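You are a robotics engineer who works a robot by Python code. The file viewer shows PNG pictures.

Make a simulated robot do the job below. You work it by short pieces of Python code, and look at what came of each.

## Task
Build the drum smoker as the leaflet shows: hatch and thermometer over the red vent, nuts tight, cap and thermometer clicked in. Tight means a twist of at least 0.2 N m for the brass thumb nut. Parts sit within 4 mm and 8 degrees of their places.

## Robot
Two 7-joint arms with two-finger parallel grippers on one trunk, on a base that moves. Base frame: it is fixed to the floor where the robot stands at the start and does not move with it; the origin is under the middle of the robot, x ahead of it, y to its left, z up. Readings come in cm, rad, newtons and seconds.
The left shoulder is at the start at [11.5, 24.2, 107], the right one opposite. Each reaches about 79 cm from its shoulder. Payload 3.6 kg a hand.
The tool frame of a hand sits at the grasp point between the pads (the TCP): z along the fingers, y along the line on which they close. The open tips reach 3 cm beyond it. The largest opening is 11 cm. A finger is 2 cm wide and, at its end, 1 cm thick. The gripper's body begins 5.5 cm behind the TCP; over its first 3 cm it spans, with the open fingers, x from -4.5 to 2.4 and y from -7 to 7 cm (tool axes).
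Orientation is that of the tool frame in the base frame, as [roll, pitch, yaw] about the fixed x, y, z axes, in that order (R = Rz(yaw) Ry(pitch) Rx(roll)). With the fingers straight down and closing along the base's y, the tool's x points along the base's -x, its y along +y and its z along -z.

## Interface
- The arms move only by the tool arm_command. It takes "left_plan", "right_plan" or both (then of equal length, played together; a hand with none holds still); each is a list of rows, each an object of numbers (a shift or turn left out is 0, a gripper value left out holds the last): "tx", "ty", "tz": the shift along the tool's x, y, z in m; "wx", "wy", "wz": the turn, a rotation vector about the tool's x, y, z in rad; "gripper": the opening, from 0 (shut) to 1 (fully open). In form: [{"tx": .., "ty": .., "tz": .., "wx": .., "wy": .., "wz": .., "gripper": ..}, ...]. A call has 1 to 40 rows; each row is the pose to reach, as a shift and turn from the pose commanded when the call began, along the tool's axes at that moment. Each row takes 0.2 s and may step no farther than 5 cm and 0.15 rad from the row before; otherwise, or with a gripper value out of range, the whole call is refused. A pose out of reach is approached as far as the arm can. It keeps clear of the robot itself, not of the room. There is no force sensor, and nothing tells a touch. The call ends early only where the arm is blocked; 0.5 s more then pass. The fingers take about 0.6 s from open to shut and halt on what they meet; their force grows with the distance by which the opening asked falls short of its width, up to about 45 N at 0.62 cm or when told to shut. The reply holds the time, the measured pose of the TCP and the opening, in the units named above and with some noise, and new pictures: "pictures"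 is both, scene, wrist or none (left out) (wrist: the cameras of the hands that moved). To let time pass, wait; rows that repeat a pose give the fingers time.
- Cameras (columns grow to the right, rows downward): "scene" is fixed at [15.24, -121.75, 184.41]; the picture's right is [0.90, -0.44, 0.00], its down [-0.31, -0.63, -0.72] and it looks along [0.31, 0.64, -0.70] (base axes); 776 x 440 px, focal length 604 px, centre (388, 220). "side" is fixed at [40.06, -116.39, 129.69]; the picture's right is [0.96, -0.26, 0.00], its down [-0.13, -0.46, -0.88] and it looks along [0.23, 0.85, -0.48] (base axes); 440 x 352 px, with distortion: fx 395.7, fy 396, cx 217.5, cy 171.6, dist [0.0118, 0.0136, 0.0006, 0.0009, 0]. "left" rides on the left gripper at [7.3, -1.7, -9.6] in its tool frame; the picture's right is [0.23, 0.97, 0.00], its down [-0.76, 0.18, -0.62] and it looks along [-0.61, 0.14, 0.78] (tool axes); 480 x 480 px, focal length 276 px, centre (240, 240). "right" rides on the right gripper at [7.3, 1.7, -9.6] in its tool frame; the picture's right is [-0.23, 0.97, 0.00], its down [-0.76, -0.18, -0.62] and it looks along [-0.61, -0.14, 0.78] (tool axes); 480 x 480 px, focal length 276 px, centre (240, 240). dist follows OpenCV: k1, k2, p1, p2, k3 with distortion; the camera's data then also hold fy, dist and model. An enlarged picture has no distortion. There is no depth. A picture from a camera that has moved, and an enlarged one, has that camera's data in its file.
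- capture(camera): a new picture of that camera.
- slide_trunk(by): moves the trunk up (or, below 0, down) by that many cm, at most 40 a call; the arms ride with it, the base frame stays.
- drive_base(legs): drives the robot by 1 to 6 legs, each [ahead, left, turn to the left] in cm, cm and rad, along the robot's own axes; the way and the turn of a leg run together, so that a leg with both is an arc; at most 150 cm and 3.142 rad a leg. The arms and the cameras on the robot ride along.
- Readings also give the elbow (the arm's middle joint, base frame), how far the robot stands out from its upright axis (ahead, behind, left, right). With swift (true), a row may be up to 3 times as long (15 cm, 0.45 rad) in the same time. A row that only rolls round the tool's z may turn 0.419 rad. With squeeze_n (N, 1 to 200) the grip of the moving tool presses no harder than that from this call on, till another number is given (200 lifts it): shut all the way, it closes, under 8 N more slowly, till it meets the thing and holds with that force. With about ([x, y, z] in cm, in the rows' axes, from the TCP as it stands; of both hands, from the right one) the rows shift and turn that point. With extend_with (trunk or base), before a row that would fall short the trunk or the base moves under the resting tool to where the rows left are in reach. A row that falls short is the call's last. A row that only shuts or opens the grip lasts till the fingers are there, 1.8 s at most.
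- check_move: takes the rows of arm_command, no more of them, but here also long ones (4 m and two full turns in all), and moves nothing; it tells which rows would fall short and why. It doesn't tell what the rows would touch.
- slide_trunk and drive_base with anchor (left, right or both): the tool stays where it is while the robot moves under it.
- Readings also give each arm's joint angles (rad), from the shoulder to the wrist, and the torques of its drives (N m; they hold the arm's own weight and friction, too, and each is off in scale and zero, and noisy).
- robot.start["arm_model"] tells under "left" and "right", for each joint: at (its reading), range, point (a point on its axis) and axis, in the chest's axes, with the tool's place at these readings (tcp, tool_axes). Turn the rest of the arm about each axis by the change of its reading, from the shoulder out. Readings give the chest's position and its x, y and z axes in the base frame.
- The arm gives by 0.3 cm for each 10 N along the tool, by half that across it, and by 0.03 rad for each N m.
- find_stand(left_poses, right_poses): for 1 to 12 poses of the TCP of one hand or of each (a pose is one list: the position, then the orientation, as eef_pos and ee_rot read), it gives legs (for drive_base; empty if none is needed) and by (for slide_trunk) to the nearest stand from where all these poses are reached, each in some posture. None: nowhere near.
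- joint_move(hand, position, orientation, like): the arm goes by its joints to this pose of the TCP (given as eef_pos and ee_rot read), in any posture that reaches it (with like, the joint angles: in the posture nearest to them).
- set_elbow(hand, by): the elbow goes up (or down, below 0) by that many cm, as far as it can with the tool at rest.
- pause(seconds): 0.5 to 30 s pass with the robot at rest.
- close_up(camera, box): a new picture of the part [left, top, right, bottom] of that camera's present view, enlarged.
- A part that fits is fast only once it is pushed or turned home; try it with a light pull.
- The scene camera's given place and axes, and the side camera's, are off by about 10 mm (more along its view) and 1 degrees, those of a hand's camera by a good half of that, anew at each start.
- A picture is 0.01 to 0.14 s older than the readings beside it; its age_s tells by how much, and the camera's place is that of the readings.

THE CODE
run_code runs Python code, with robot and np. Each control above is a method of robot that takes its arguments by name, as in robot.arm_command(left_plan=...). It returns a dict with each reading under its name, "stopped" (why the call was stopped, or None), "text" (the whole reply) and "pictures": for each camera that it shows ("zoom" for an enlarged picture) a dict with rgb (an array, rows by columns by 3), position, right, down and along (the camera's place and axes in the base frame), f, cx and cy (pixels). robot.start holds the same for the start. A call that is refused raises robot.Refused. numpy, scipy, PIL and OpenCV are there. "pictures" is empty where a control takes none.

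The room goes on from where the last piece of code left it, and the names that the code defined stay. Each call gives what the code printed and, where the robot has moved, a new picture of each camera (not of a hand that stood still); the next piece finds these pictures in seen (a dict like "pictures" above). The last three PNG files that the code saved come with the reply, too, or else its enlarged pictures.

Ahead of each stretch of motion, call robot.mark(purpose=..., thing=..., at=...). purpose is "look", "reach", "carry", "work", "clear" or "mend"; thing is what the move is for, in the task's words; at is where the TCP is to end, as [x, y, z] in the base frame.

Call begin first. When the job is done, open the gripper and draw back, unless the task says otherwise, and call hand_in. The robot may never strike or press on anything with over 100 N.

Request:
begin()

```text
The code runs in /workdir/runs/start0.
time: 0.0
left_eef_pos: [34.83, -0.2, 107.9]
left_ee_rot: [3.141, 0.0, -3.141]
left_finger_gap: 11.0
left_joint angles: [2.58, 0.241, -1.602, 1.922, 2.85, -1.777, 2.185]
left_joint torques: [9.73, 3.24, 5.52, -4.15, 0.19, 0.0, -0.03]
left_elbow: [34.41, 28.59, 127.86]
right_eef_pos: [35.12, -47.73, 111.77]
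right_ee_rot: [-3.14, 0.002, -3.141]
right_finger_gap: 11.01
right_joint angles: [2.206, -0.162, 1.115, 1.838, 0.063, 2.506, 0.295]
right_joint torques: [11.98, -1.71, -6.31, -1.76, -0.13, -0.01, -0.1]
right_elbow: [39.99, -21.57, 119.43]
trunk travel left (down, up): [-18.8, 57.5]
robot x, y, heading: [-0.46, -0.05, -0.001]
stands out: [47.3, 27.0, 34.0, 54.8]
chest position: [9.58, -0.01, 107.5]
chest axes: [[0.964, 0.0, -0.2658], [0.0, 1.0, 0.0001], [0.2658, -0.0001, 0.964]]
at 0 s; pictures: scene, right, left, side
```

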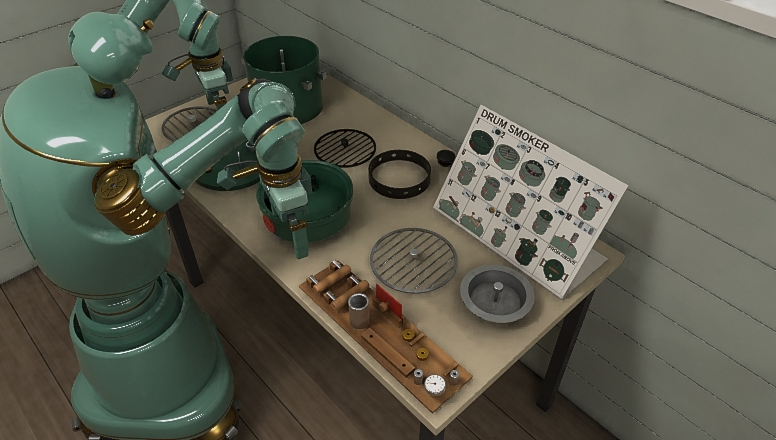

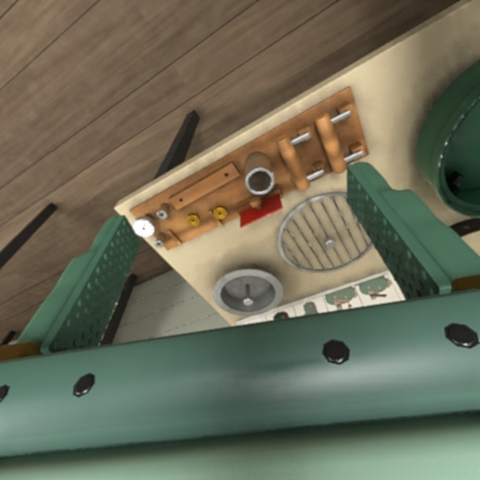

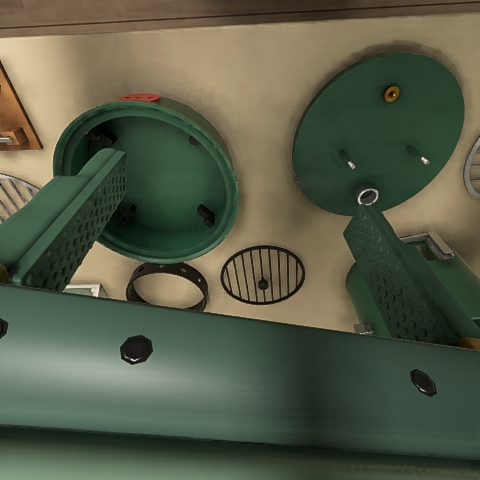

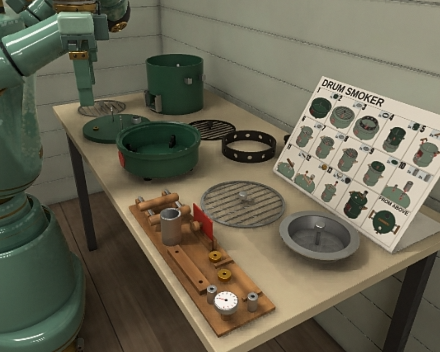

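```python
from PIL import Image
import cv2
print(robot.start.keys())
print(robot.start['arm_model'])
def save(p,name,scale=1):
    im=Image.fromarray(p['rgb'])
    if scale!=1: im=im.resize((int(im.width*scale),int(im.height*scale)),Image.LANCZOS)
    im.save(name)
r=robot.close_up(camera='side',box=[270,70,440,255])
print(r['text']); z=r['pictures']['zoom']; print(z.keys(), z['rgb'].shape)
save(z,'a.png')
r=robot.close_up(camera='scene',box=[430,100,630,300])
z=r['pictures']['zoom']; print(z['rgb'].shape); save(z,'b.png')
```

```text
dict_keys(['stopped', 'text', 'time', 'left_eef_pos', 'left_ee_rot', 'left_finger_gap', 'left_joint angles', 'left_joint torques', 'left_elbow', 'right_eef_pos', 'right_ee_rot', 'right_finger_gap', 'right_joint angles', 'right_joint torques', 'right_elbow', 'trunk travel left (down, up)', 'robot x, y, heading', 'stands out', 'chest position', 'chest axes', 'pictures', 'arm_model'])
{'left': {'at': [2.57925, 0.24016, -1.60256, 1.92213, 2.84977, -1.77692, 2.18533], 'range': [[-1.15192, 2.96706], [-0.40143, 2.56563], [-2.56563, 2.56563], [0.03491, 2.51327], [-2.86234, 2.86234], [-2.86234, 2.86234], [-3.00197, 3.00197]], 'point': [[1.93, 17.38, 0.01], [1.93, 24.18, 0.01], [6.77, 26.41, 7.71], [18.52, 28.77, 26.2], [19.78, 19.3, 27.62], [19.11, -0.16, 25.47], [20.58, -0.16, 20.17]], 'axis': [[0.0, -1.0, 0.0001], [-0.8463, 0.0001, 0.5327], [-0.5174, -0.2379, -0.822], [0.8419, 0.0309, -0.5388], [0.0339, 0.9934, 0.1098], [-0.8154, 0.4988, 0.2938], [-0.2662, -0.0001, 0.9639]], 'slides': [False, False, False, False, False, False, False], 'tcp': [24.17, -0.16, 7.15], 'tool_axes': [[-0.9639, -0.0005, -0.2662], [-0.0005, 1.0, -0.0001], [0.2662, 0.0001, -0.9639]]}, 'right': {'at': [2.20697, -0.16249, 1.11457, 1.83818, 0.06231, 2.50629, 0.29426], 'range':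 [[-1.15192, 2.96706], [-0.40143, 2.56563], [-2.56563, 2.56563], [0.03491, 2.51327], [-2.86234, 2.86234], [-2.86234, 2.86234], [-3.00197, 3.00197]], 'point': [[1.93, -17.36, 0.02], [1.93, -24.16, 0.02], [9.35, -22.65, 5.51], [26.26, -21.7, 19.61], [25.16, -30.19, 24.09], [18.31, -47.76, 29.37], [19.77, -47.76, 24.07]], 'axis': [[0.0, -1.0, 0.0001], [0.5946, -0.0001, -0.804], [0.7934, 0.1618, 0.5868], [0.5911, -0.4349, -0.6794], [-0.3497, -0.8971, 0.27], [0.3751, -0.8287, -0.4154], [0.2661, 0.0, -0.9639]], 'slides': [False, False, False, False, False, False, False], 'tcp': [23.36, -47.76, 11.06], 'tool_axes': [[-0.9639, 0.0001, -0.2661], [0.0001, 1.0, 0.0001], [0.2661, 0.0, -0.9639]]}}
1.90 times; it has an f, cx and cy of its own
dict_keys(['position', 'right', 'down', 'along', 'f', 'cx', 'cy', 'age_s', 'rgb']) (351, 440, 3)
(440, 776, 3)
at 0 s; pictures: a.png, b.png
```

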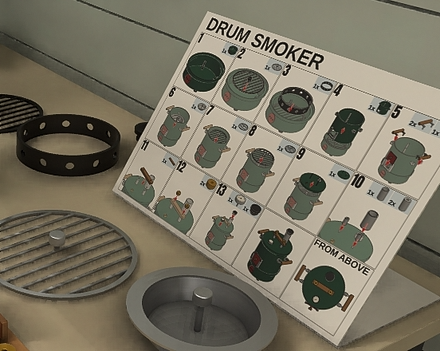

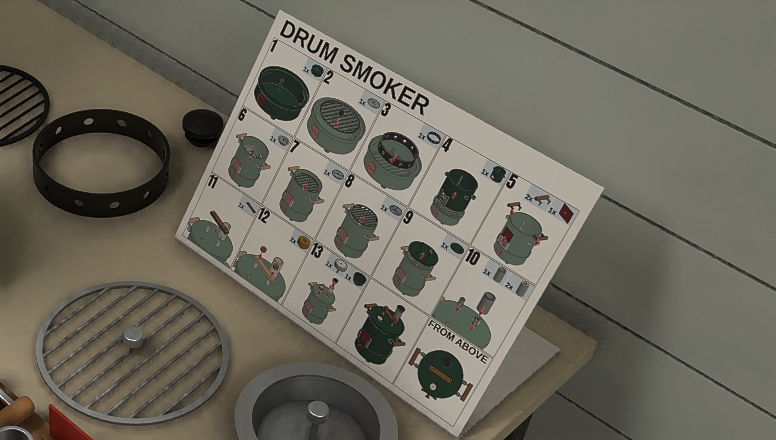

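```python
def zoom(cam,box,name=None,scale=1):
    r=robot.close_up(camera=cam,box=[float(b) for b in box])
    z=r['pictures']['zoom']
    if name: save(z,name,scale)
    return z
zoom('scene',[462,118,562,188],'a.png',1.6)
zoom('scene',[525,150,625,225],'b.png',1.6)
zoom('scene',[445,152,545,227],'c.png',1.6)
```

```text
at 0 s; pictures: a.png, b.png, c.png
```

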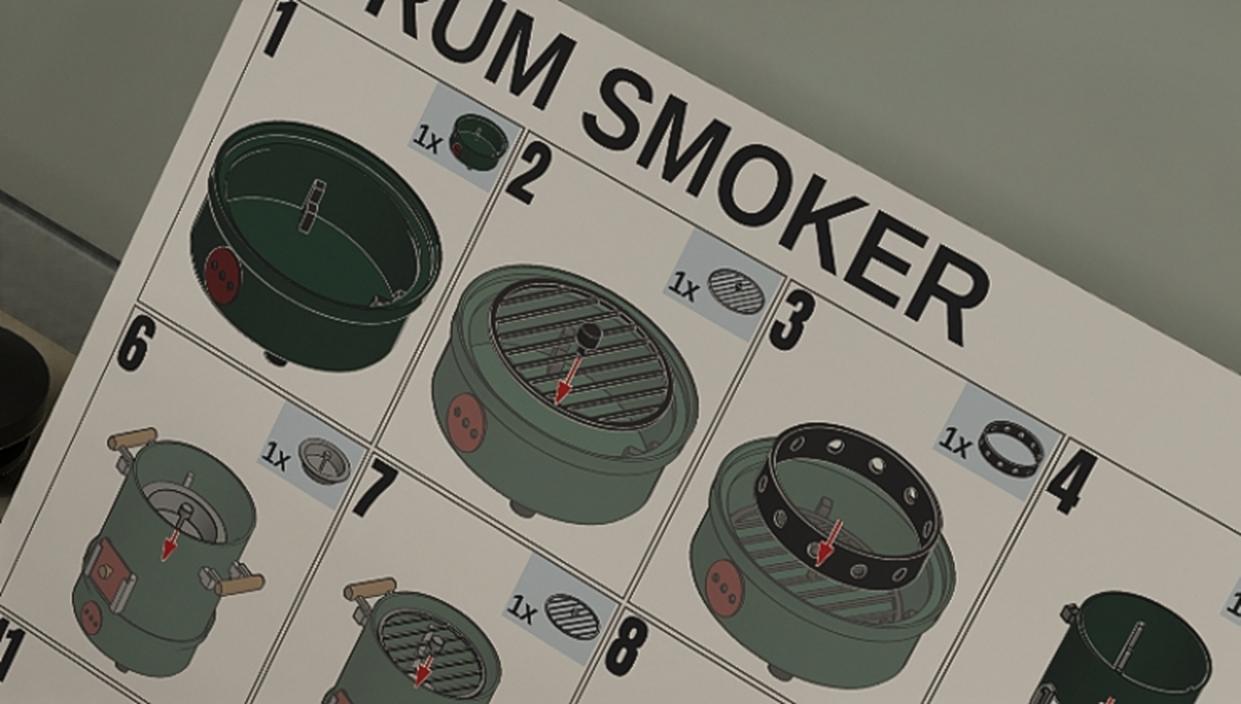

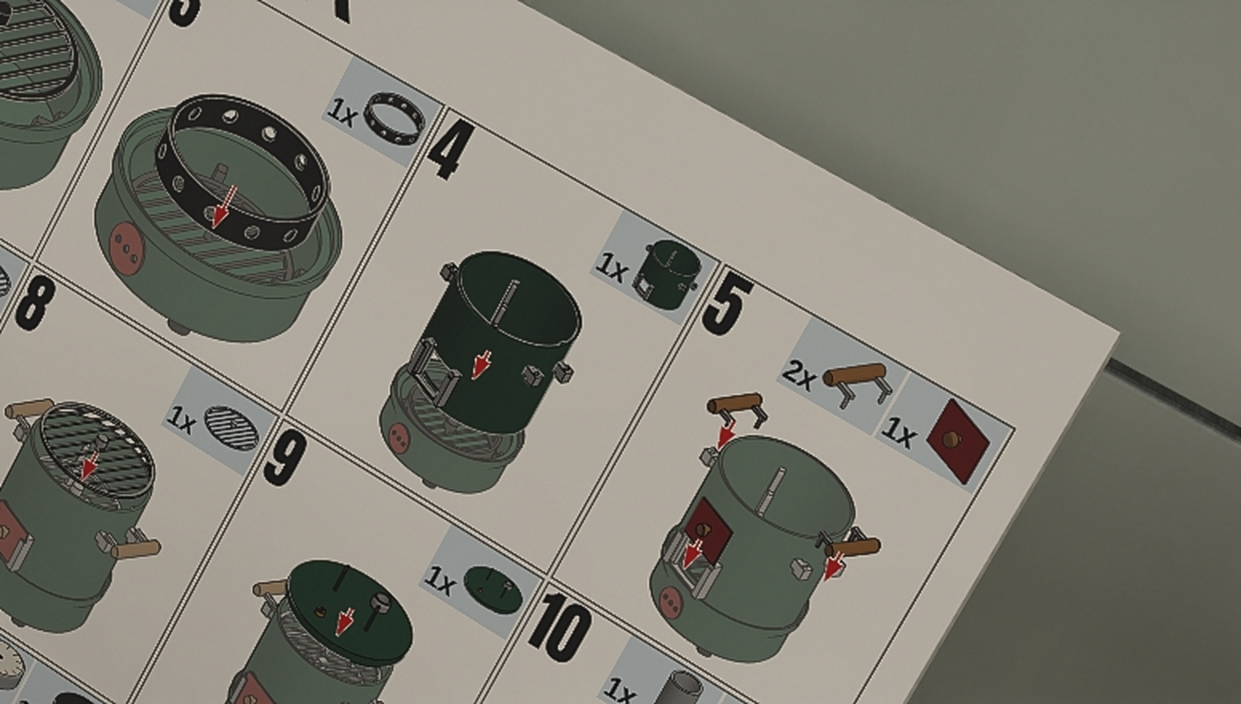

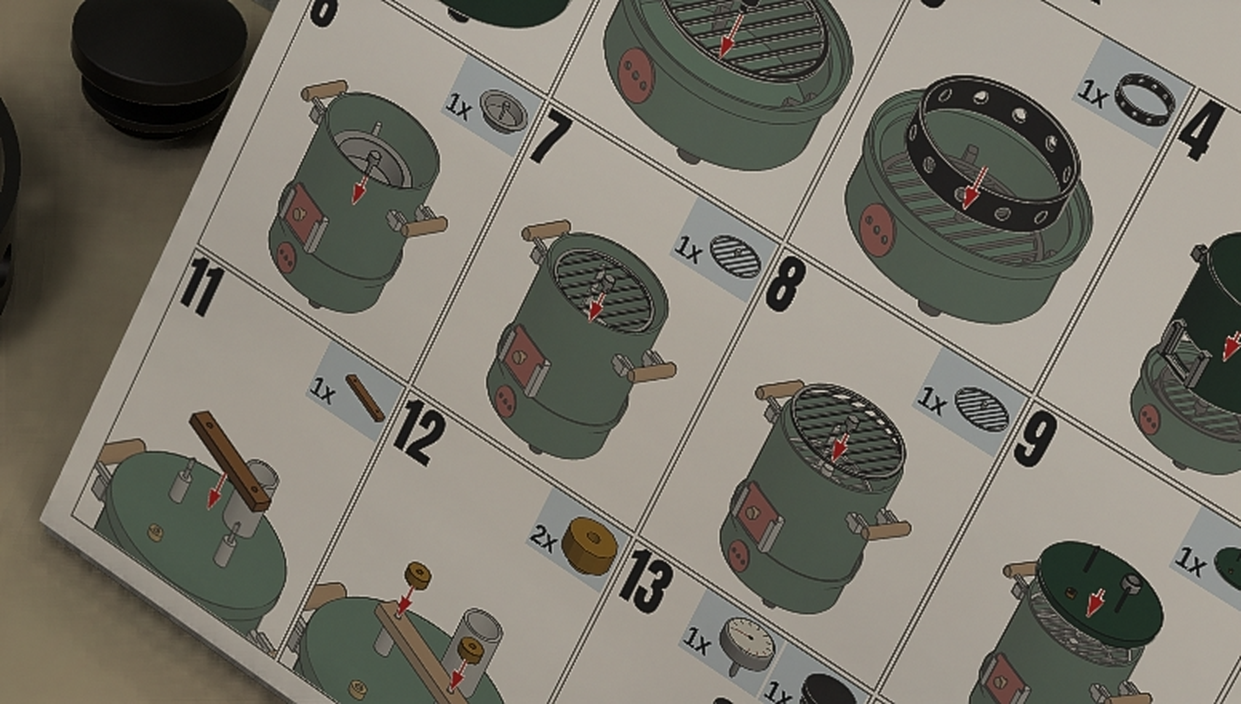

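```python
zoom('scene',[430,185,530,255],'a.png',1.6)
zoom('scene',[495,220,595,295],'b.png',1.6)
zoom('scene',[520,190,610,260],'c.png',1.6)
```

```text
at 0 s; pictures: a.png, b.png, c.png
```

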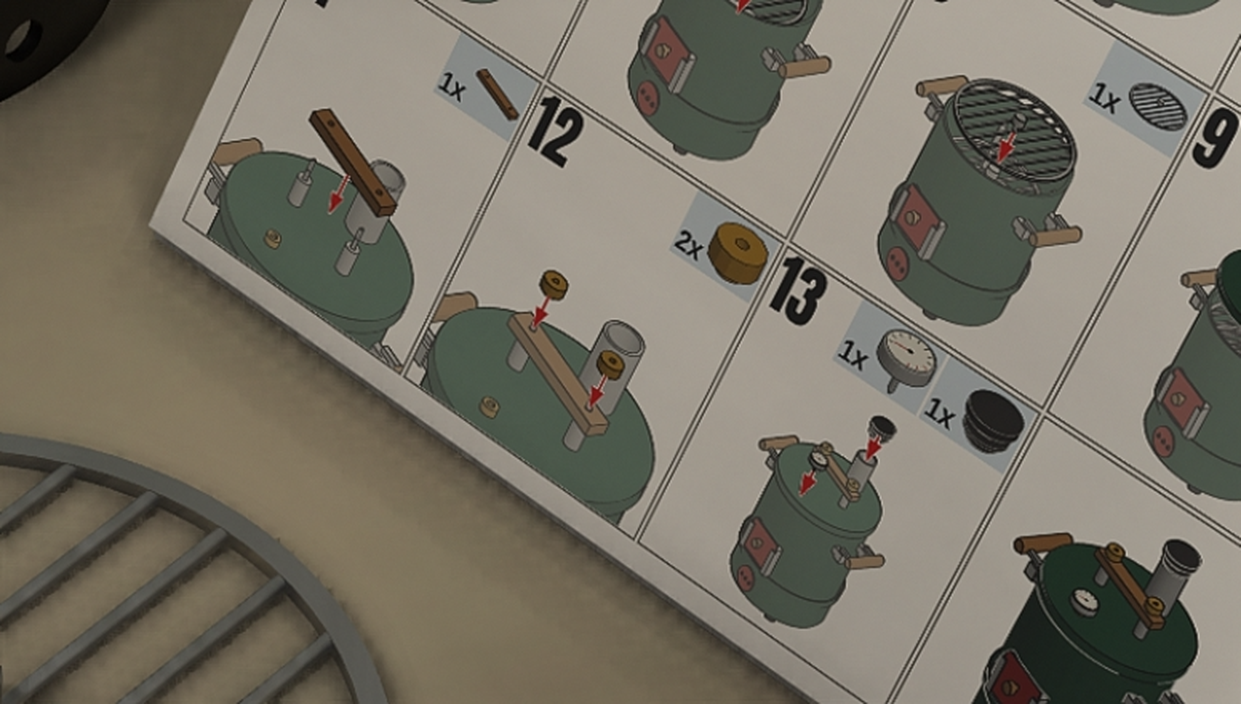

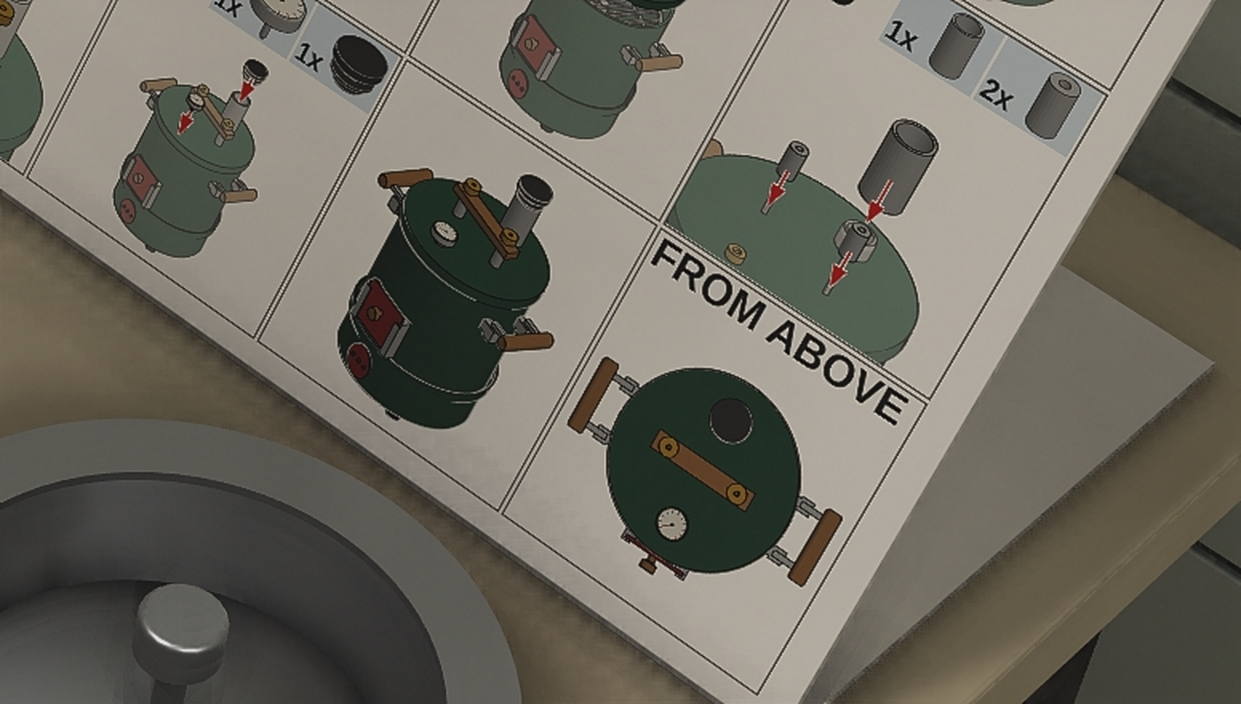

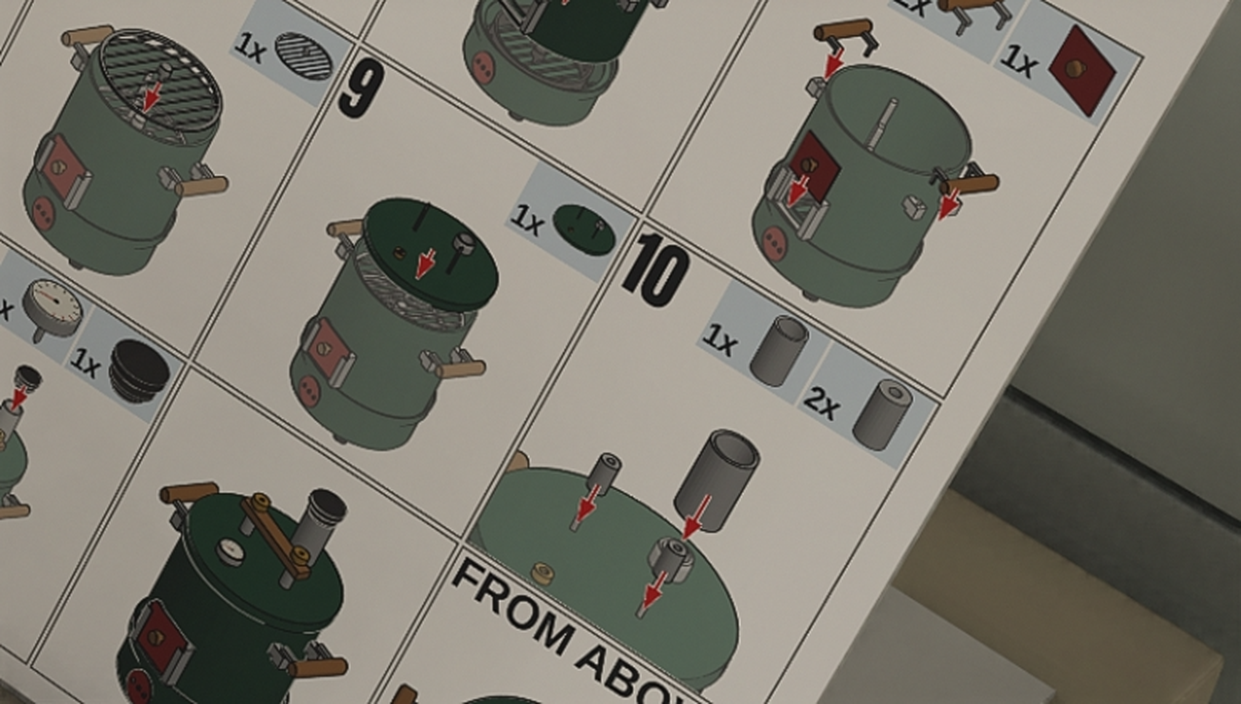

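```python
zoom('side',[120,175,220,255],'a.png',2.2)
zoom('side',[170,240,290,336],'b.png',2.2)
zoom('side',[125,45,225,125],'c.png',2.2)
```

```text
at 0 s; pictures: a.png, b.png, c.png
```

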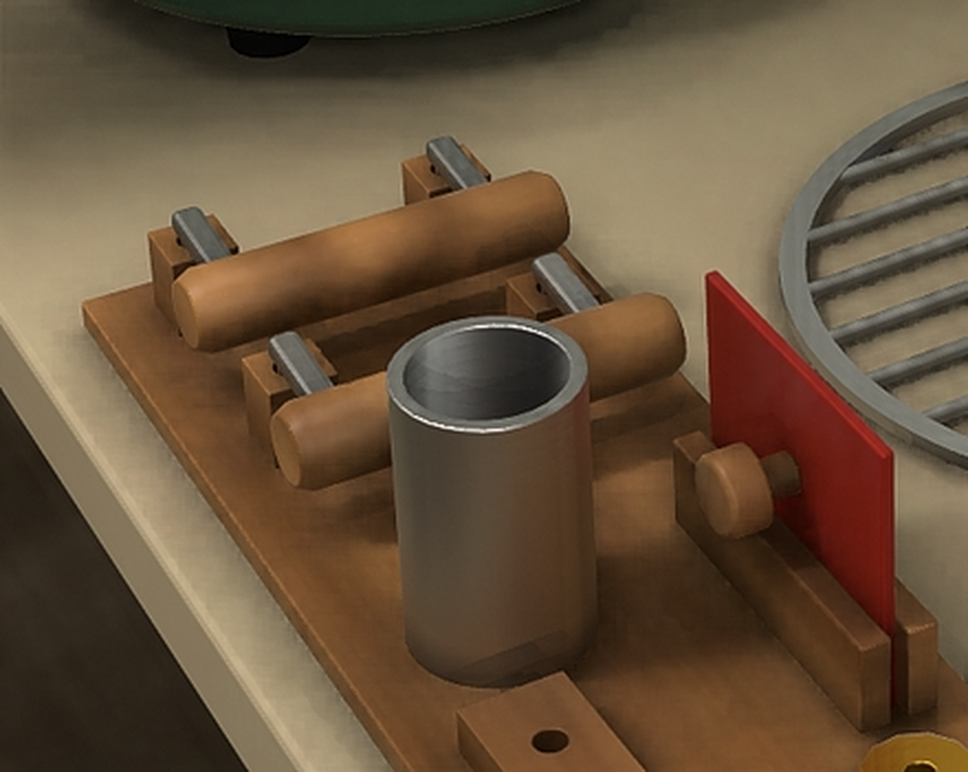

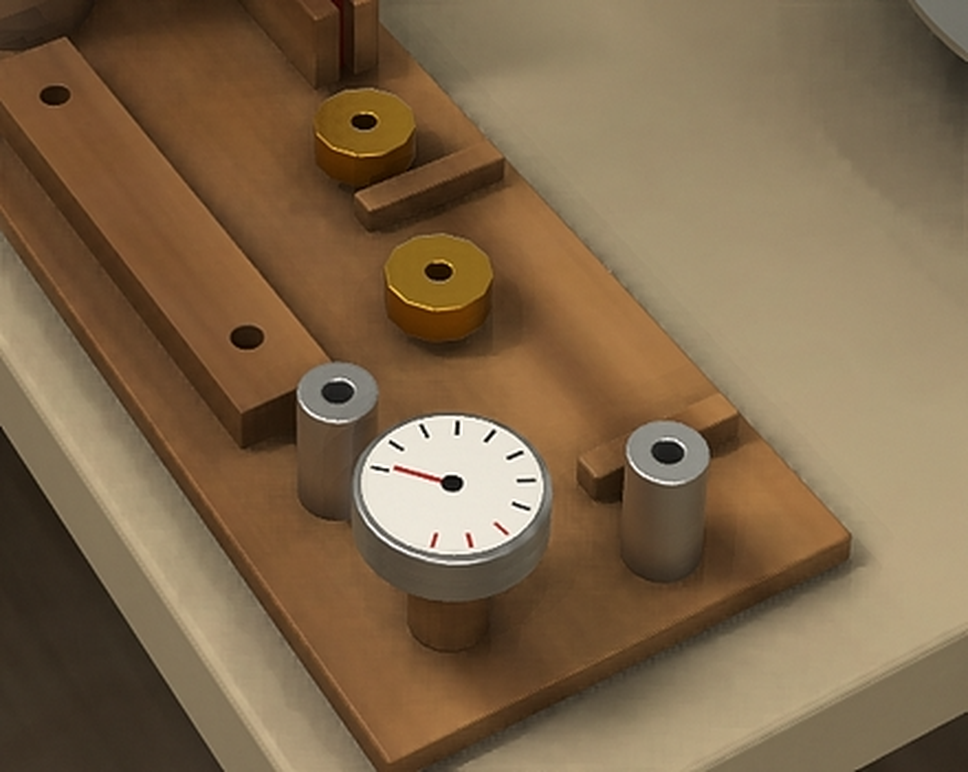

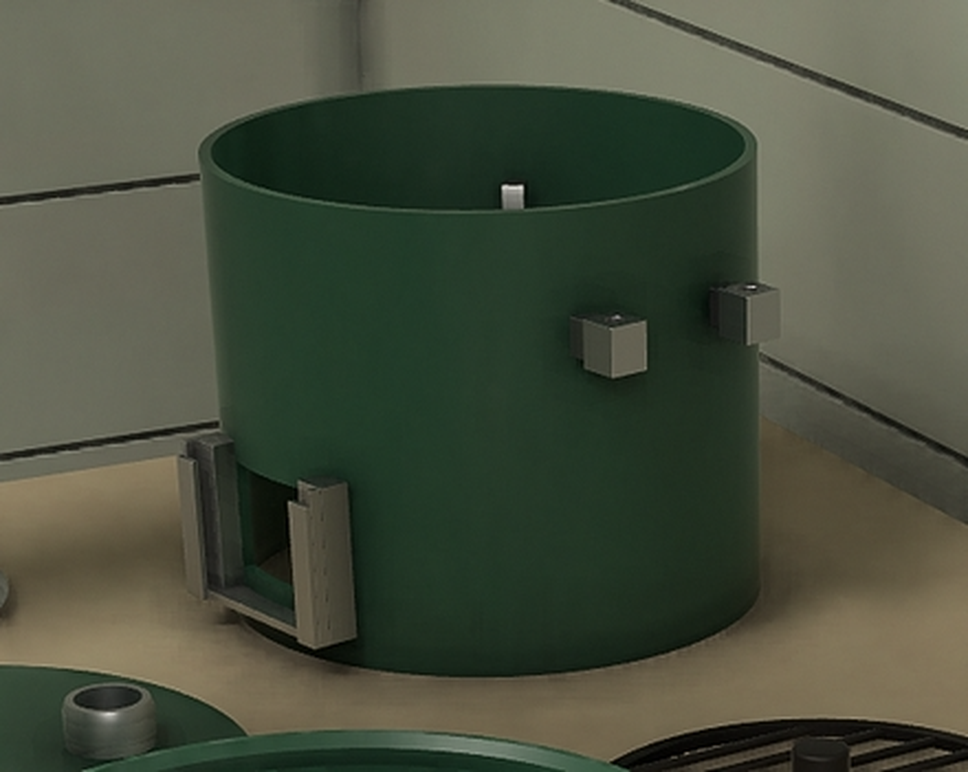

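```python
zoom('scene',[290,250,420,335],'a.png',1.6)
zoom('scene',[355,315,485,415],'b.png',1.6)
zoom('scene',[215,25,365,135],'c.png',1.6)
```

```text
at 0 s; pictures: a.png, b.png, c.png
```

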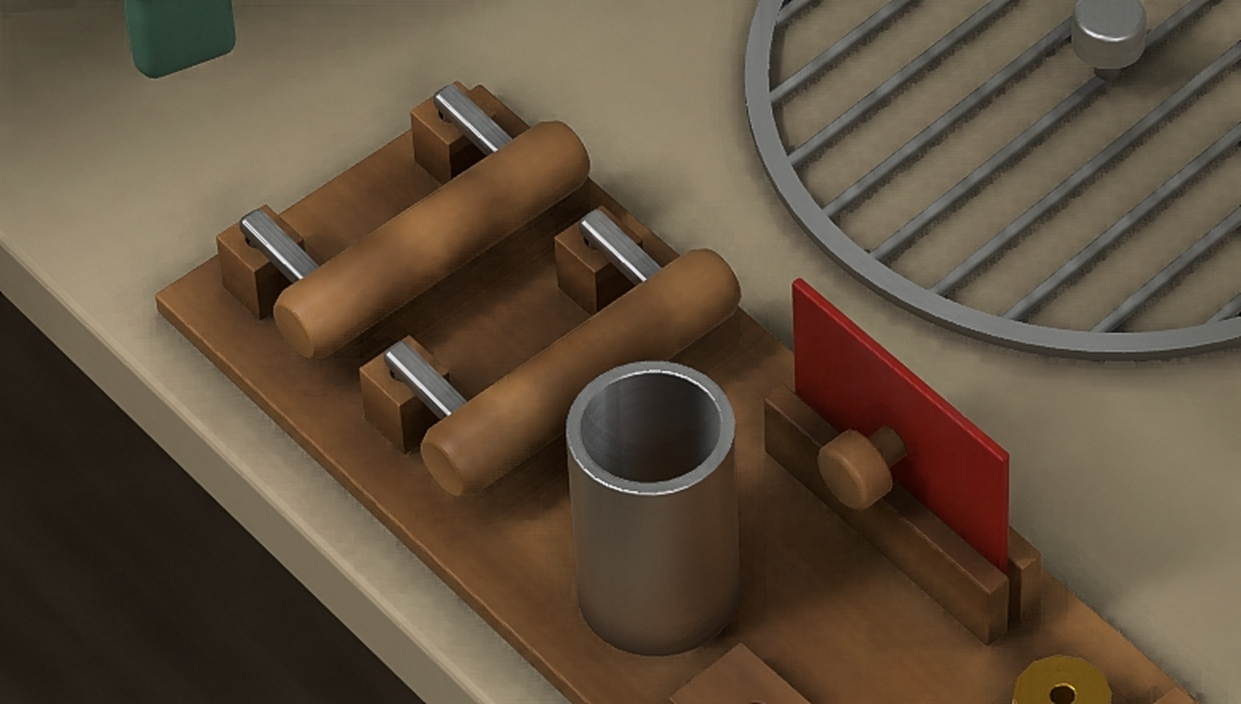

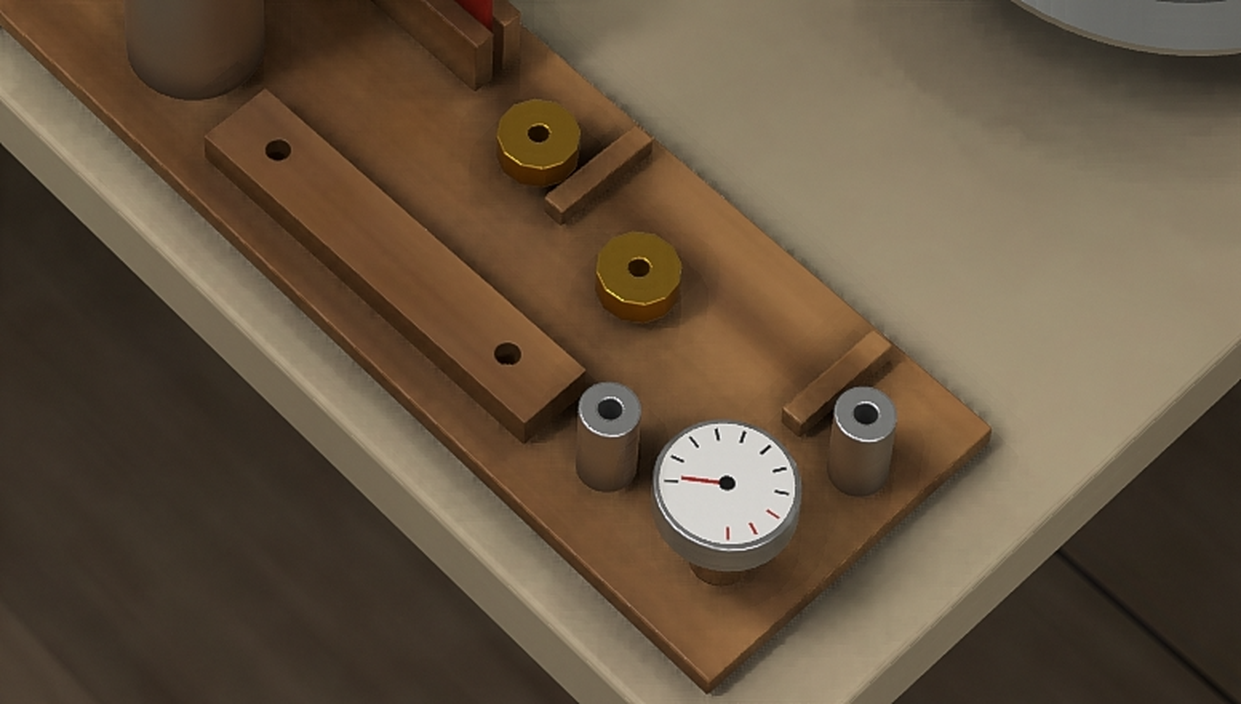

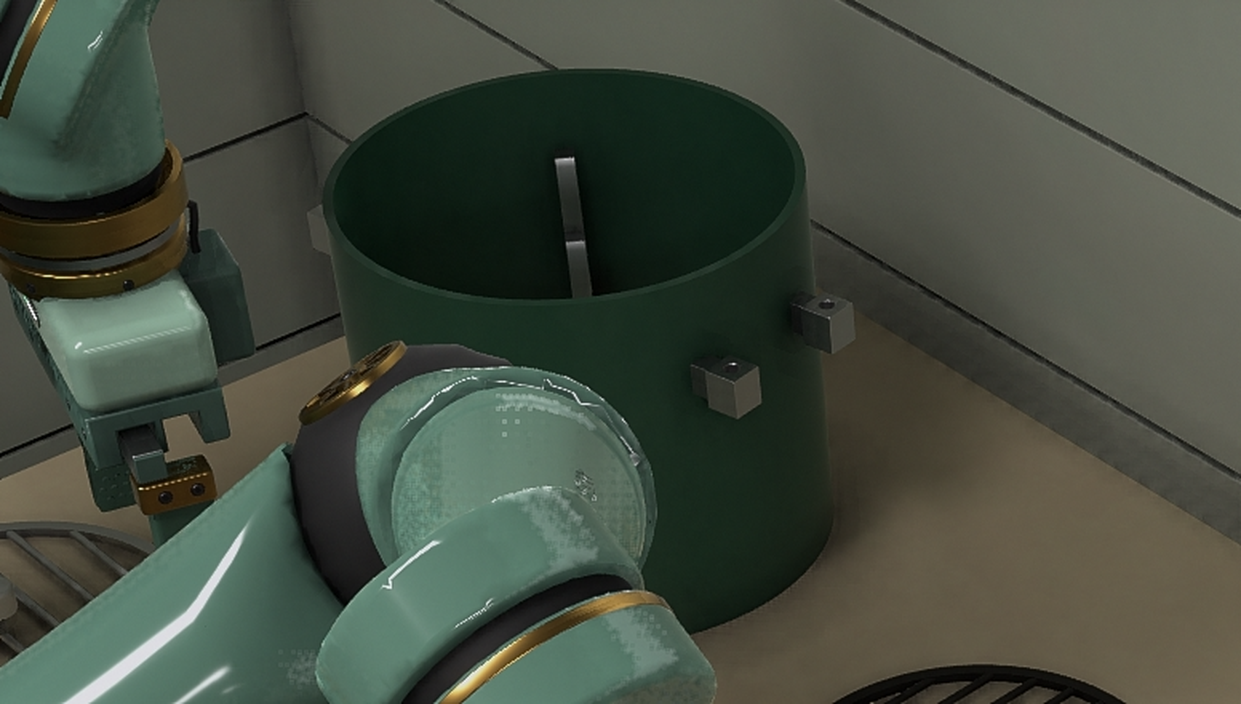

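```python
zoom('left',[45,80,250,285],'a.png',2)
zoom('left',[280,40,480,240],'b.png',2)
zoom('left',[320,200,480,360],'c.png',2)
```

```text
at 0 s; pictures: a.png, b.png, c.png
```

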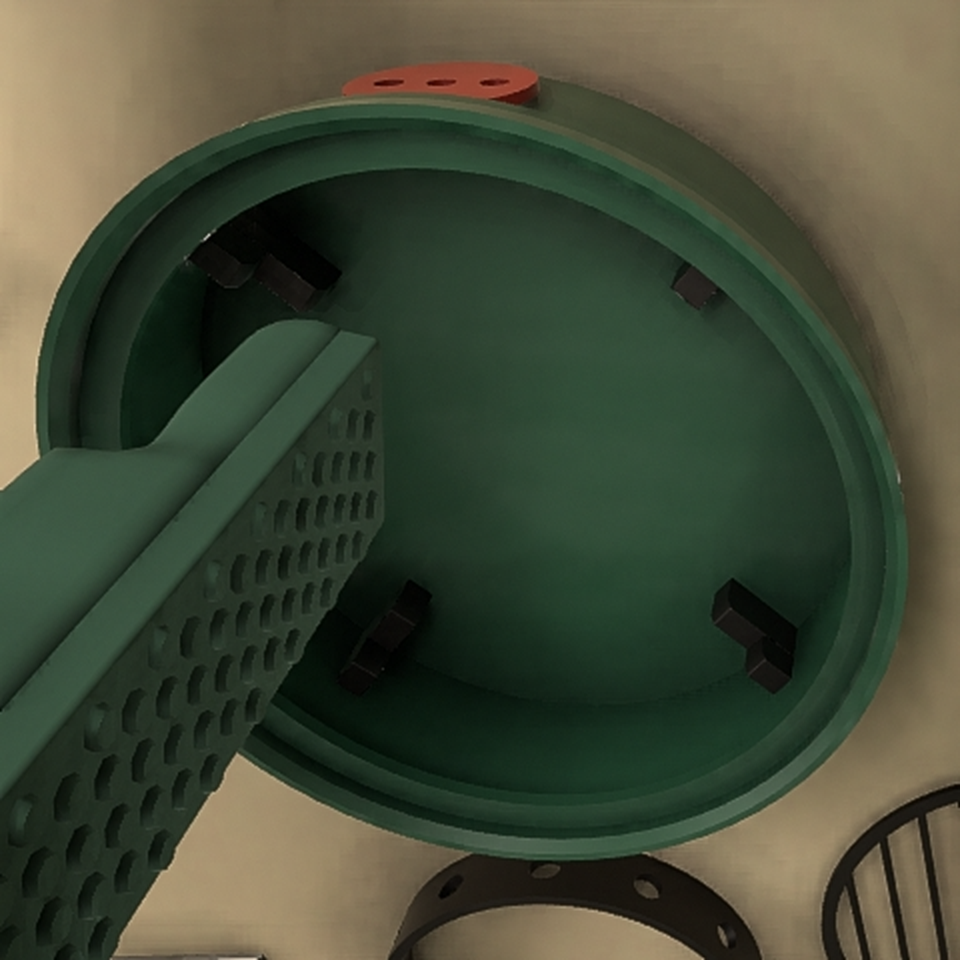

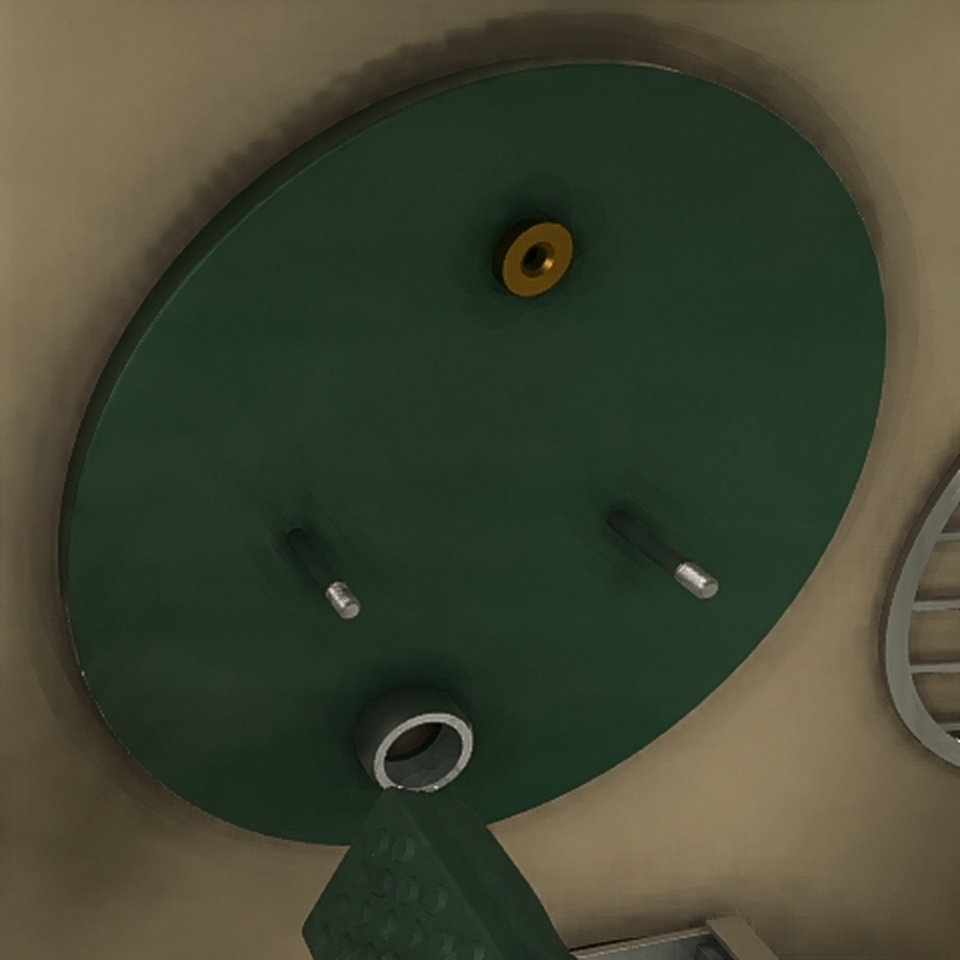

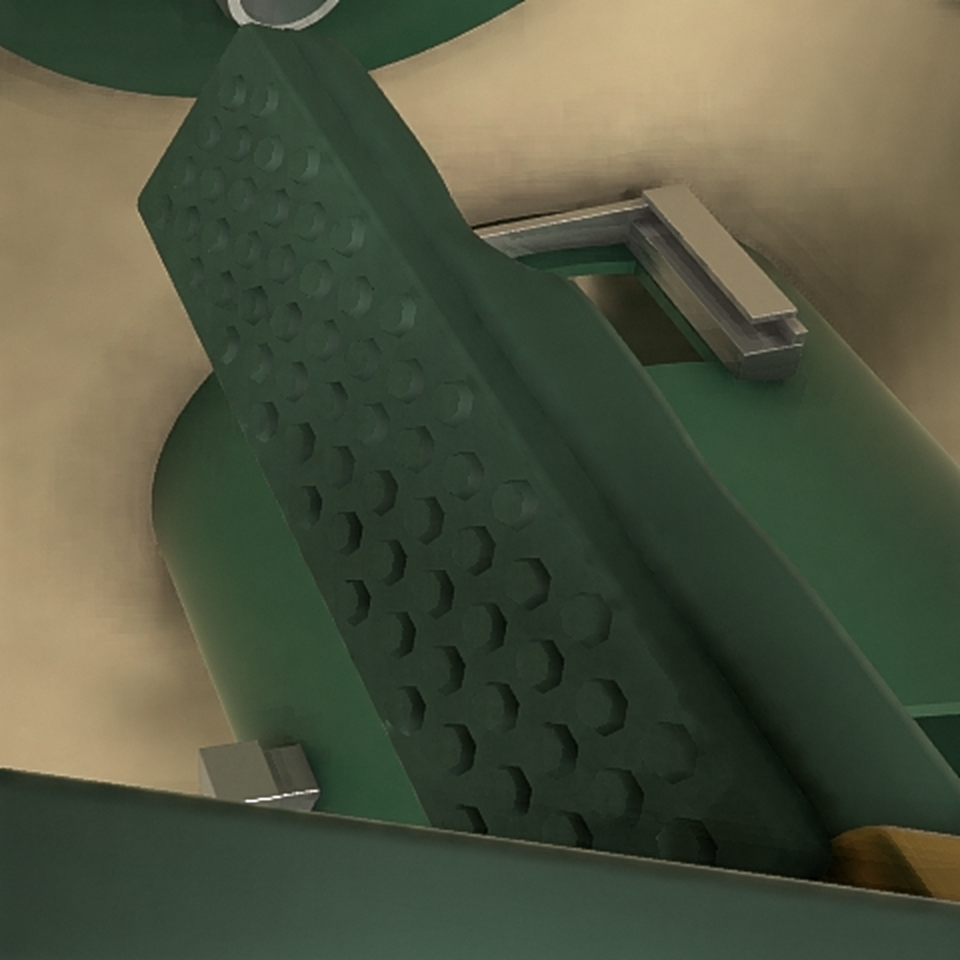

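```python
import time
for c,p in robot.start['pictures'].items():
    print(c,{k:(v if k!='rgb' else v.shape) for k,v in p.items()})
t=time.time()
z=zoom('scene',[290,250,420,335]); print({k:(v if k!='rgb' else v.shape) for k,v in z.items()})
z=zoom('side',[120,175,220,255]); print({k:(v if k!='rgb' else v.shape) for k,v in z.items()})
z=zoom('left',[45,80,125,160]); print({k:(v if k!='rgb' else v.shape) for k,v in z.items()})
print(time.time()-t)
r=robot.capture(camera='right'); print(r.keys()); print(r['text'])
r=robot.close_up(camera='right',box=[100,100,200,200]); print(r.keys())
import os; print(os.listdir('.'))
```

```text
scene {'position': array([  15.24, -121.75,  184.41]), 'right': array([ 0.8984, -0.4392,  0.    ]), 'down': array([-0.3065, -0.627 , -0.7162]), 'along': array([ 0.3145,  0.6434, -0.6979]), 'f': 604.4, 'cx': 388.0, 'cy': 220.0, 'age_s': 0.04, 'rgb': (440, 776, 3)}
right {'position': array([ 27.85, -46.07, 121.38]), 'right': array([2.265e-01, 9.740e-01, 5.000e-04]), 'down': array([ 0.7618, -0.1774,  0.623 ]), 'along': array([ 0.607 , -0.1409, -0.7822]), 'f': 276.1, 'cx': 240.0, 'cy': 240.0, 'age_s': 0.025, 'rgb': (480, 480, 3)}
left {'position': array([ 27.76,  -1.97, 117.52]), 'right': array([-2.279e-01,  9.737e-01, -8.000e-04]), 'down': array([0.762 , 0.1788, 0.6225]), 'along': array([ 0.6062,  0.1413, -0.7827]), 'f': 276.1, 'cx': 240.0, 'cy': 240.0, 'age_s': 0.04, 'rgb': (480, 480, 3)}
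side {'position': array([  40.06, -116.39,  129.69]), 'right': array([ 0.9645, -0.2642,  0.    ]), 'down': array([-0.1266, -0.4622, -0.8777]), 'along': array([ 0.2319,  0.8465, -0.4793]), 'f': 395.7, 'cx': 217.5, 'cy': 171.6, 'fy': 396.0, 'dist': array([0.0118, 0.0136, 0.0006, 0.0009, 0.    ]), 'model': 'radial', 'age_s': 0.05, 'rgb': (352, 440, 3)}
{'position': array([  15.24, -121.75,  184.41]), 'right': array([ 0.8984, -0.4392,  0.    ]), 'down': array([-0.3065, -0.627 , -0.7162]), 'along': array([ 0.3145,  0.6434, -0.6979]), 'f': 3128.9, 'cx': 558.8, 'cy': -155.3, 'age_s': 0.04, 'rgb': (440, 776, 3)}
{'position': array([  40.06, -116.39,  129.69]), 'right': array([ 0.9645, -0.2642,  0.    ]), 'down': array([-0.1266, -0.4622, -0.8777]), 'along': array([ 0.2319,  0.8465, -0.4793]), 'f': 1737.8, 'cx': 428.5, 'cy': -14.9, 'age_s': 0.05, 'rgb': (351, 440, 3)}
{'position': array([ 27.76,  -1.97, 117.52]), 'right': array([-2.279e-01,  9.737e-01, -8.000e-04]), 'down': array([0.762 , 0.1788, 0.6225]), 'along': array([ 0.6062,  0.1413, -0.7827]), 'f': 1656.5, 'cx': 1170.0, 'cy': 960.0, 'age_s': 0.04, 'rgb': (480, 480, 3)}
1.3290975093841553
dict_keys(['stopped', 'text', 'taken', 'pictures'])
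taken
dict_keys(['stopped', 'text', '4.80 times; it has an f, cx and cy of its own', 'pictures'])
['now.json', '.link', '.new', 'a.png', '.mark', 'c.png', '.shown', 'printed.txt', 'pics', 'b.png']
at 0 s; pictures: 020_zoom.png, 021_zoom.png, 023_zoom.png
```

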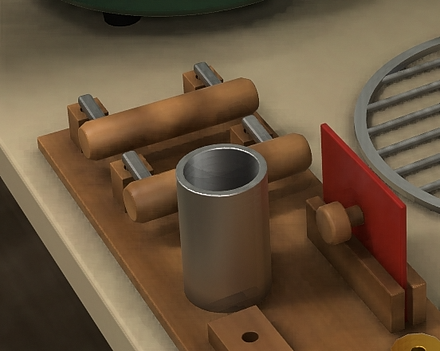

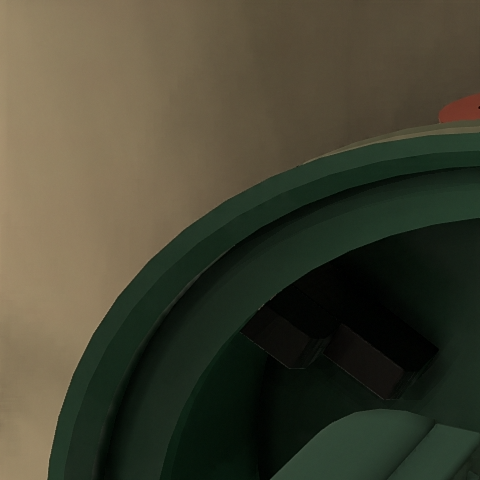

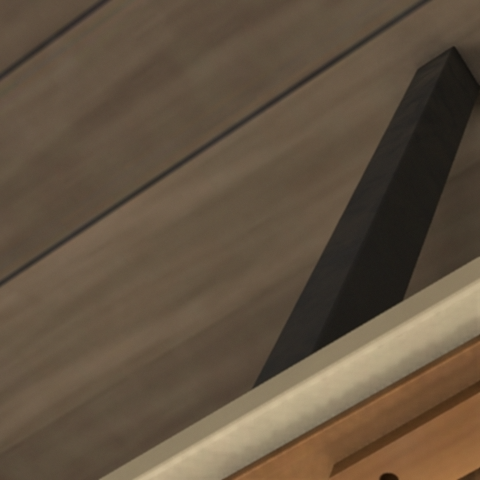

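```python
lib = r'''
import numpy as np, cv2, pickle, time
from PIL import Image, ImageDraw
from scipy.spatial.transform import Rotation as Rot
from scipy.optimize import least_squares
from scipy import ndimage as ndi
np.set_printoptions(precision=3,suppress=True,linewidth=160)
SZ={'scene':(776,440),'side':(440,352),'left':(480,480),'right':(480,480)}
C0={'scene':(604.4,388.,220.),'side':(395.7,217.5,171.6),'left':(276.1,240.,240.),'right':(276.1,240.,240.)}
def orth(M):
    U,_,Vt=np.linalg.svd(M); return U@Vt
def mosaic(cam,box=None,k=6):
    W,H=SZ[cam]; f0,cx0,cy0=C0[cam]
    if box is None: box=[0,0,W,H]
    x0,y0,x1,y1=box
    x0=max(0,x0);y0=max(0,y0);x1=min(W,x1);y1=min(H,y1)
    f=f0*k; cx=(cx0-x0)*k; cy=(cy0-y0)*k
    w=int(round((x1-x0)*k)); h=int(round((y1-y0)*k))
    out=np.zeros((h,w,3),np.uint8); wt=np.zeros((h,w),np.float32)
    tw,th=W/k,H/k
    m=0.94
    nx=max(1,int(np.ceil((x1-x0-tw)/(tw*m)-1e-6))+1); ny=max(1,int(np.ceil((y1-y0-th)/(th*m)-1e-6))+1)
    xs=np.linspace(x0,x1-tw,nx) if nx>1 else [(x0+x1-tw)/2]
    ys=np.linspace(y0,y1-th,ny) if ny>1 else [(y0+y1-th)/2]
    Ps=[];Rs=[]
    for yy in ys:
        for xx in xs:
            xx=min(max(xx,0),W-tw); yy=min(max(yy,0),H-th)
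            z=robot.close_up(camera=cam,box=[float(xx),float(yy),float(xx+tw),float(yy+th)])['pictures']['zoom']
            s=f/z['f']
            M=np.array([[s,0,cx-s*z['cx']+0.5*s-0.5],[0,s,cy-s*z['cy']+0.5*s-0.5]])
            im=cv2.warpAffine(z['rgb'],M,(w,h),flags=cv2.INTER_CUBIC,borderMode=cv2.BORDER_REPLICATE)
            hh,ww=z['rgb'].shape[:2]
            a=np.minimum.outer(np.minimum(np.arange(hh)+1,hh-np.arange(hh)),np.minimum(np.arange(ww)+1,ww-np.arange(ww))).astype(np.float32)
            a=cv2.warpAffine(a,M,(w,h))
            sel=a>wt; out[sel]=im[sel]; wt[sel]=a[sel]
            Ps.append(z['position']); Rs.append([z['right'],z['down'],z['along']])
    return dict(cam=cam,P=np.mean(Ps,0),R=orth(np.mean(Rs,0)),f=f,cx=cx,cy=cy,rgb=out,box=[x0,y0,x1,y1],k=k)
def asview(p,cam):
    return dict(cam=cam,P=np.array(p['position']),R=orth(np.array([p['right'],p['down'],p['along']])),f=p['f'],cx=p['cx'],cy=p['cy'],rgb=p['rgb'])
def campose(v,cal=None):
    c=(cal or CAL)[v['cam']]
    P=v['P']+v['R'].T@c[:3]
    R=Rot.from_rotvec(c[3:6]).as_matrix().T@v['R']
    if 'd' in v:
        P=P+v['d'][:3]; R=R@Rot.from_rotvec(v['d'][3:6]).as_matrix().T
    return P,R
def proj(v,X,cal=None):
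    P,R=campose(v,cal); q=(np.asarray(X,float)-P)@R.T
    return np.stack([v['cx']+v['f']*q[...,0]/q[...,2],v['cy']+v['f']*q[...,1]/q[...,2]],-1)
def ray(v,uv,cal=None):
    P,R=campose(v,cal); uv=np.asarray(uv,float)
    d=np.stack([(uv[...,0]-v['cx'])/v['f'],(uv[...,1]-v['cy'])/v['f'],np.ones(uv.shape[:-1])],-1)@R
    return P,d/np.linalg.norm(d,axis=-1,keepdims=True)
def onz(v,uv,z,cal=None):
    P,d=ray(v,uv,cal); return P+d*((z-P[2])/d[...,2])[...,None]
def tri(obs,cal=None):
    A=np.zeros((3,3));b=np.zeros(3);L=[]
    for v,uv in obs:
        P,d=ray(v,uv,cal); M=np.eye(3)-np.outer(d,d); A+=M; b+=M@P; L.append((P,M))
    X=np.linalg.solve(A,b)
    return X,np.array([np.linalg.norm(M@(X-P)) for P,M in L])
def show(v,name,box=None,scale=None,pts=None,lines=None,grid=None,gamma=1.0,maxw=1300):
    im=v['rgb']; H,W=im.shape[:2]
    if box is None: box=[0,0,W,H]
    x0,y0,x1,y1=[int(round(b)) for b in box]; x0=max(x0,0);y0=max(y0,0);x1=min(x1,W);y1=min(y1,H)
    if scale is None: scale=min(maxw/(x1-x0),1000/(y1-y0))
    c=im[y0:y1,x0:x1]
    if gamma!=1: c=(255*(c/255.)**gamma).astype(np.uint8)
    I=Image.fromarray(c).resize((int((x1-x0)*scale),int((y1-y0)*scale)),Image.LANCZOS); D=ImageDraw.Draw(I)
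    T=lambda p:((p[0]-x0)*scale,(p[1]-y0)*scale)
    if grid:
        for x in range((x0//grid+1)*grid,x1,grid):
            D.line([T((x,y0)),(T((x,y0))[0],8)],fill=(255,255,0)); D.text((T((x,y0))[0]+2,8),str(x),fill=(255,255,0))
            for y in range((y0//grid+1)*grid,y1,grid):
                a,b=T((x,y)); D.line([(a-2,b),(a+2,b)],fill=(255,255,0)); D.line([(a,b-2),(a,b+2)],fill=(255,255,0))
        for y in range((y0//grid+1)*grid,y1,grid):
            D.text((2,T((x0,y))[1]-5),str(y),fill=(255,255,0))
    cols=[(255,0,0),(0,255,255),(255,0,255),(255,255,0),(0,255,0),(255,128,0)]
    for i,l in enumerate(lines or []):
        D.line([T(p) for p in l],fill=cols[i%6],width=1)
    if pts is not None:
        for p in pts:
            a,b=T(p); D.line([(a-3,b),(a+3,b)],fill=(255,0,255)); D.line([(a,b-3),(a,b+3)],fill=(255,0,255))
    if name: I.save(name)
    return I
def circ(c,r,n=120,a0=0,a1=360):
    a=np.radians(np.linspace(a0,a1,n)); return np.array(c)+r*np.stack([np.cos(a),np.sin(a),0*a],-1)
def ortho(v,z,xr,yr,res=0.03):
    # top view: picture up = +x, picture left = +y
    xs=np.arange(xr[1],xr[0],-res); ys=np.arange(yr[1],yr[0],-res)
    X,Y=np.meshgrid(xs,ys,indexing='ij'); uv=proj(v,np.stack([X,Y,0*X+z],-1)).astype(np.float32)-0.5
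    return cv2.remap(v['rgb'],uv[...,0],uv[...,1],cv2.INTER_CUBIC)
'''
open('lib.py','w').write(lib); exec(lib)
CAL={c:np.zeros(6) for c in SZ}
V={}
t=time.time()
V['sc0']=mosaic('scene',[130,20,640,440])
V['sd0']=mosaic('side',[40,40,440,352])
V['l0']=mosaic('left',[0,0,480,360])
V['r0']=mosaic('right',[100,40,480,340])
print(time.time()-t)
show(V['sc0'],'a.png',grid=200); show(V['sd0'],'b.png',grid=200); show(V['r0'],'c.png',grid=200)
```

```text
102.27961349487305
at 0 s; pictures: a.png, b.png, c.png
```

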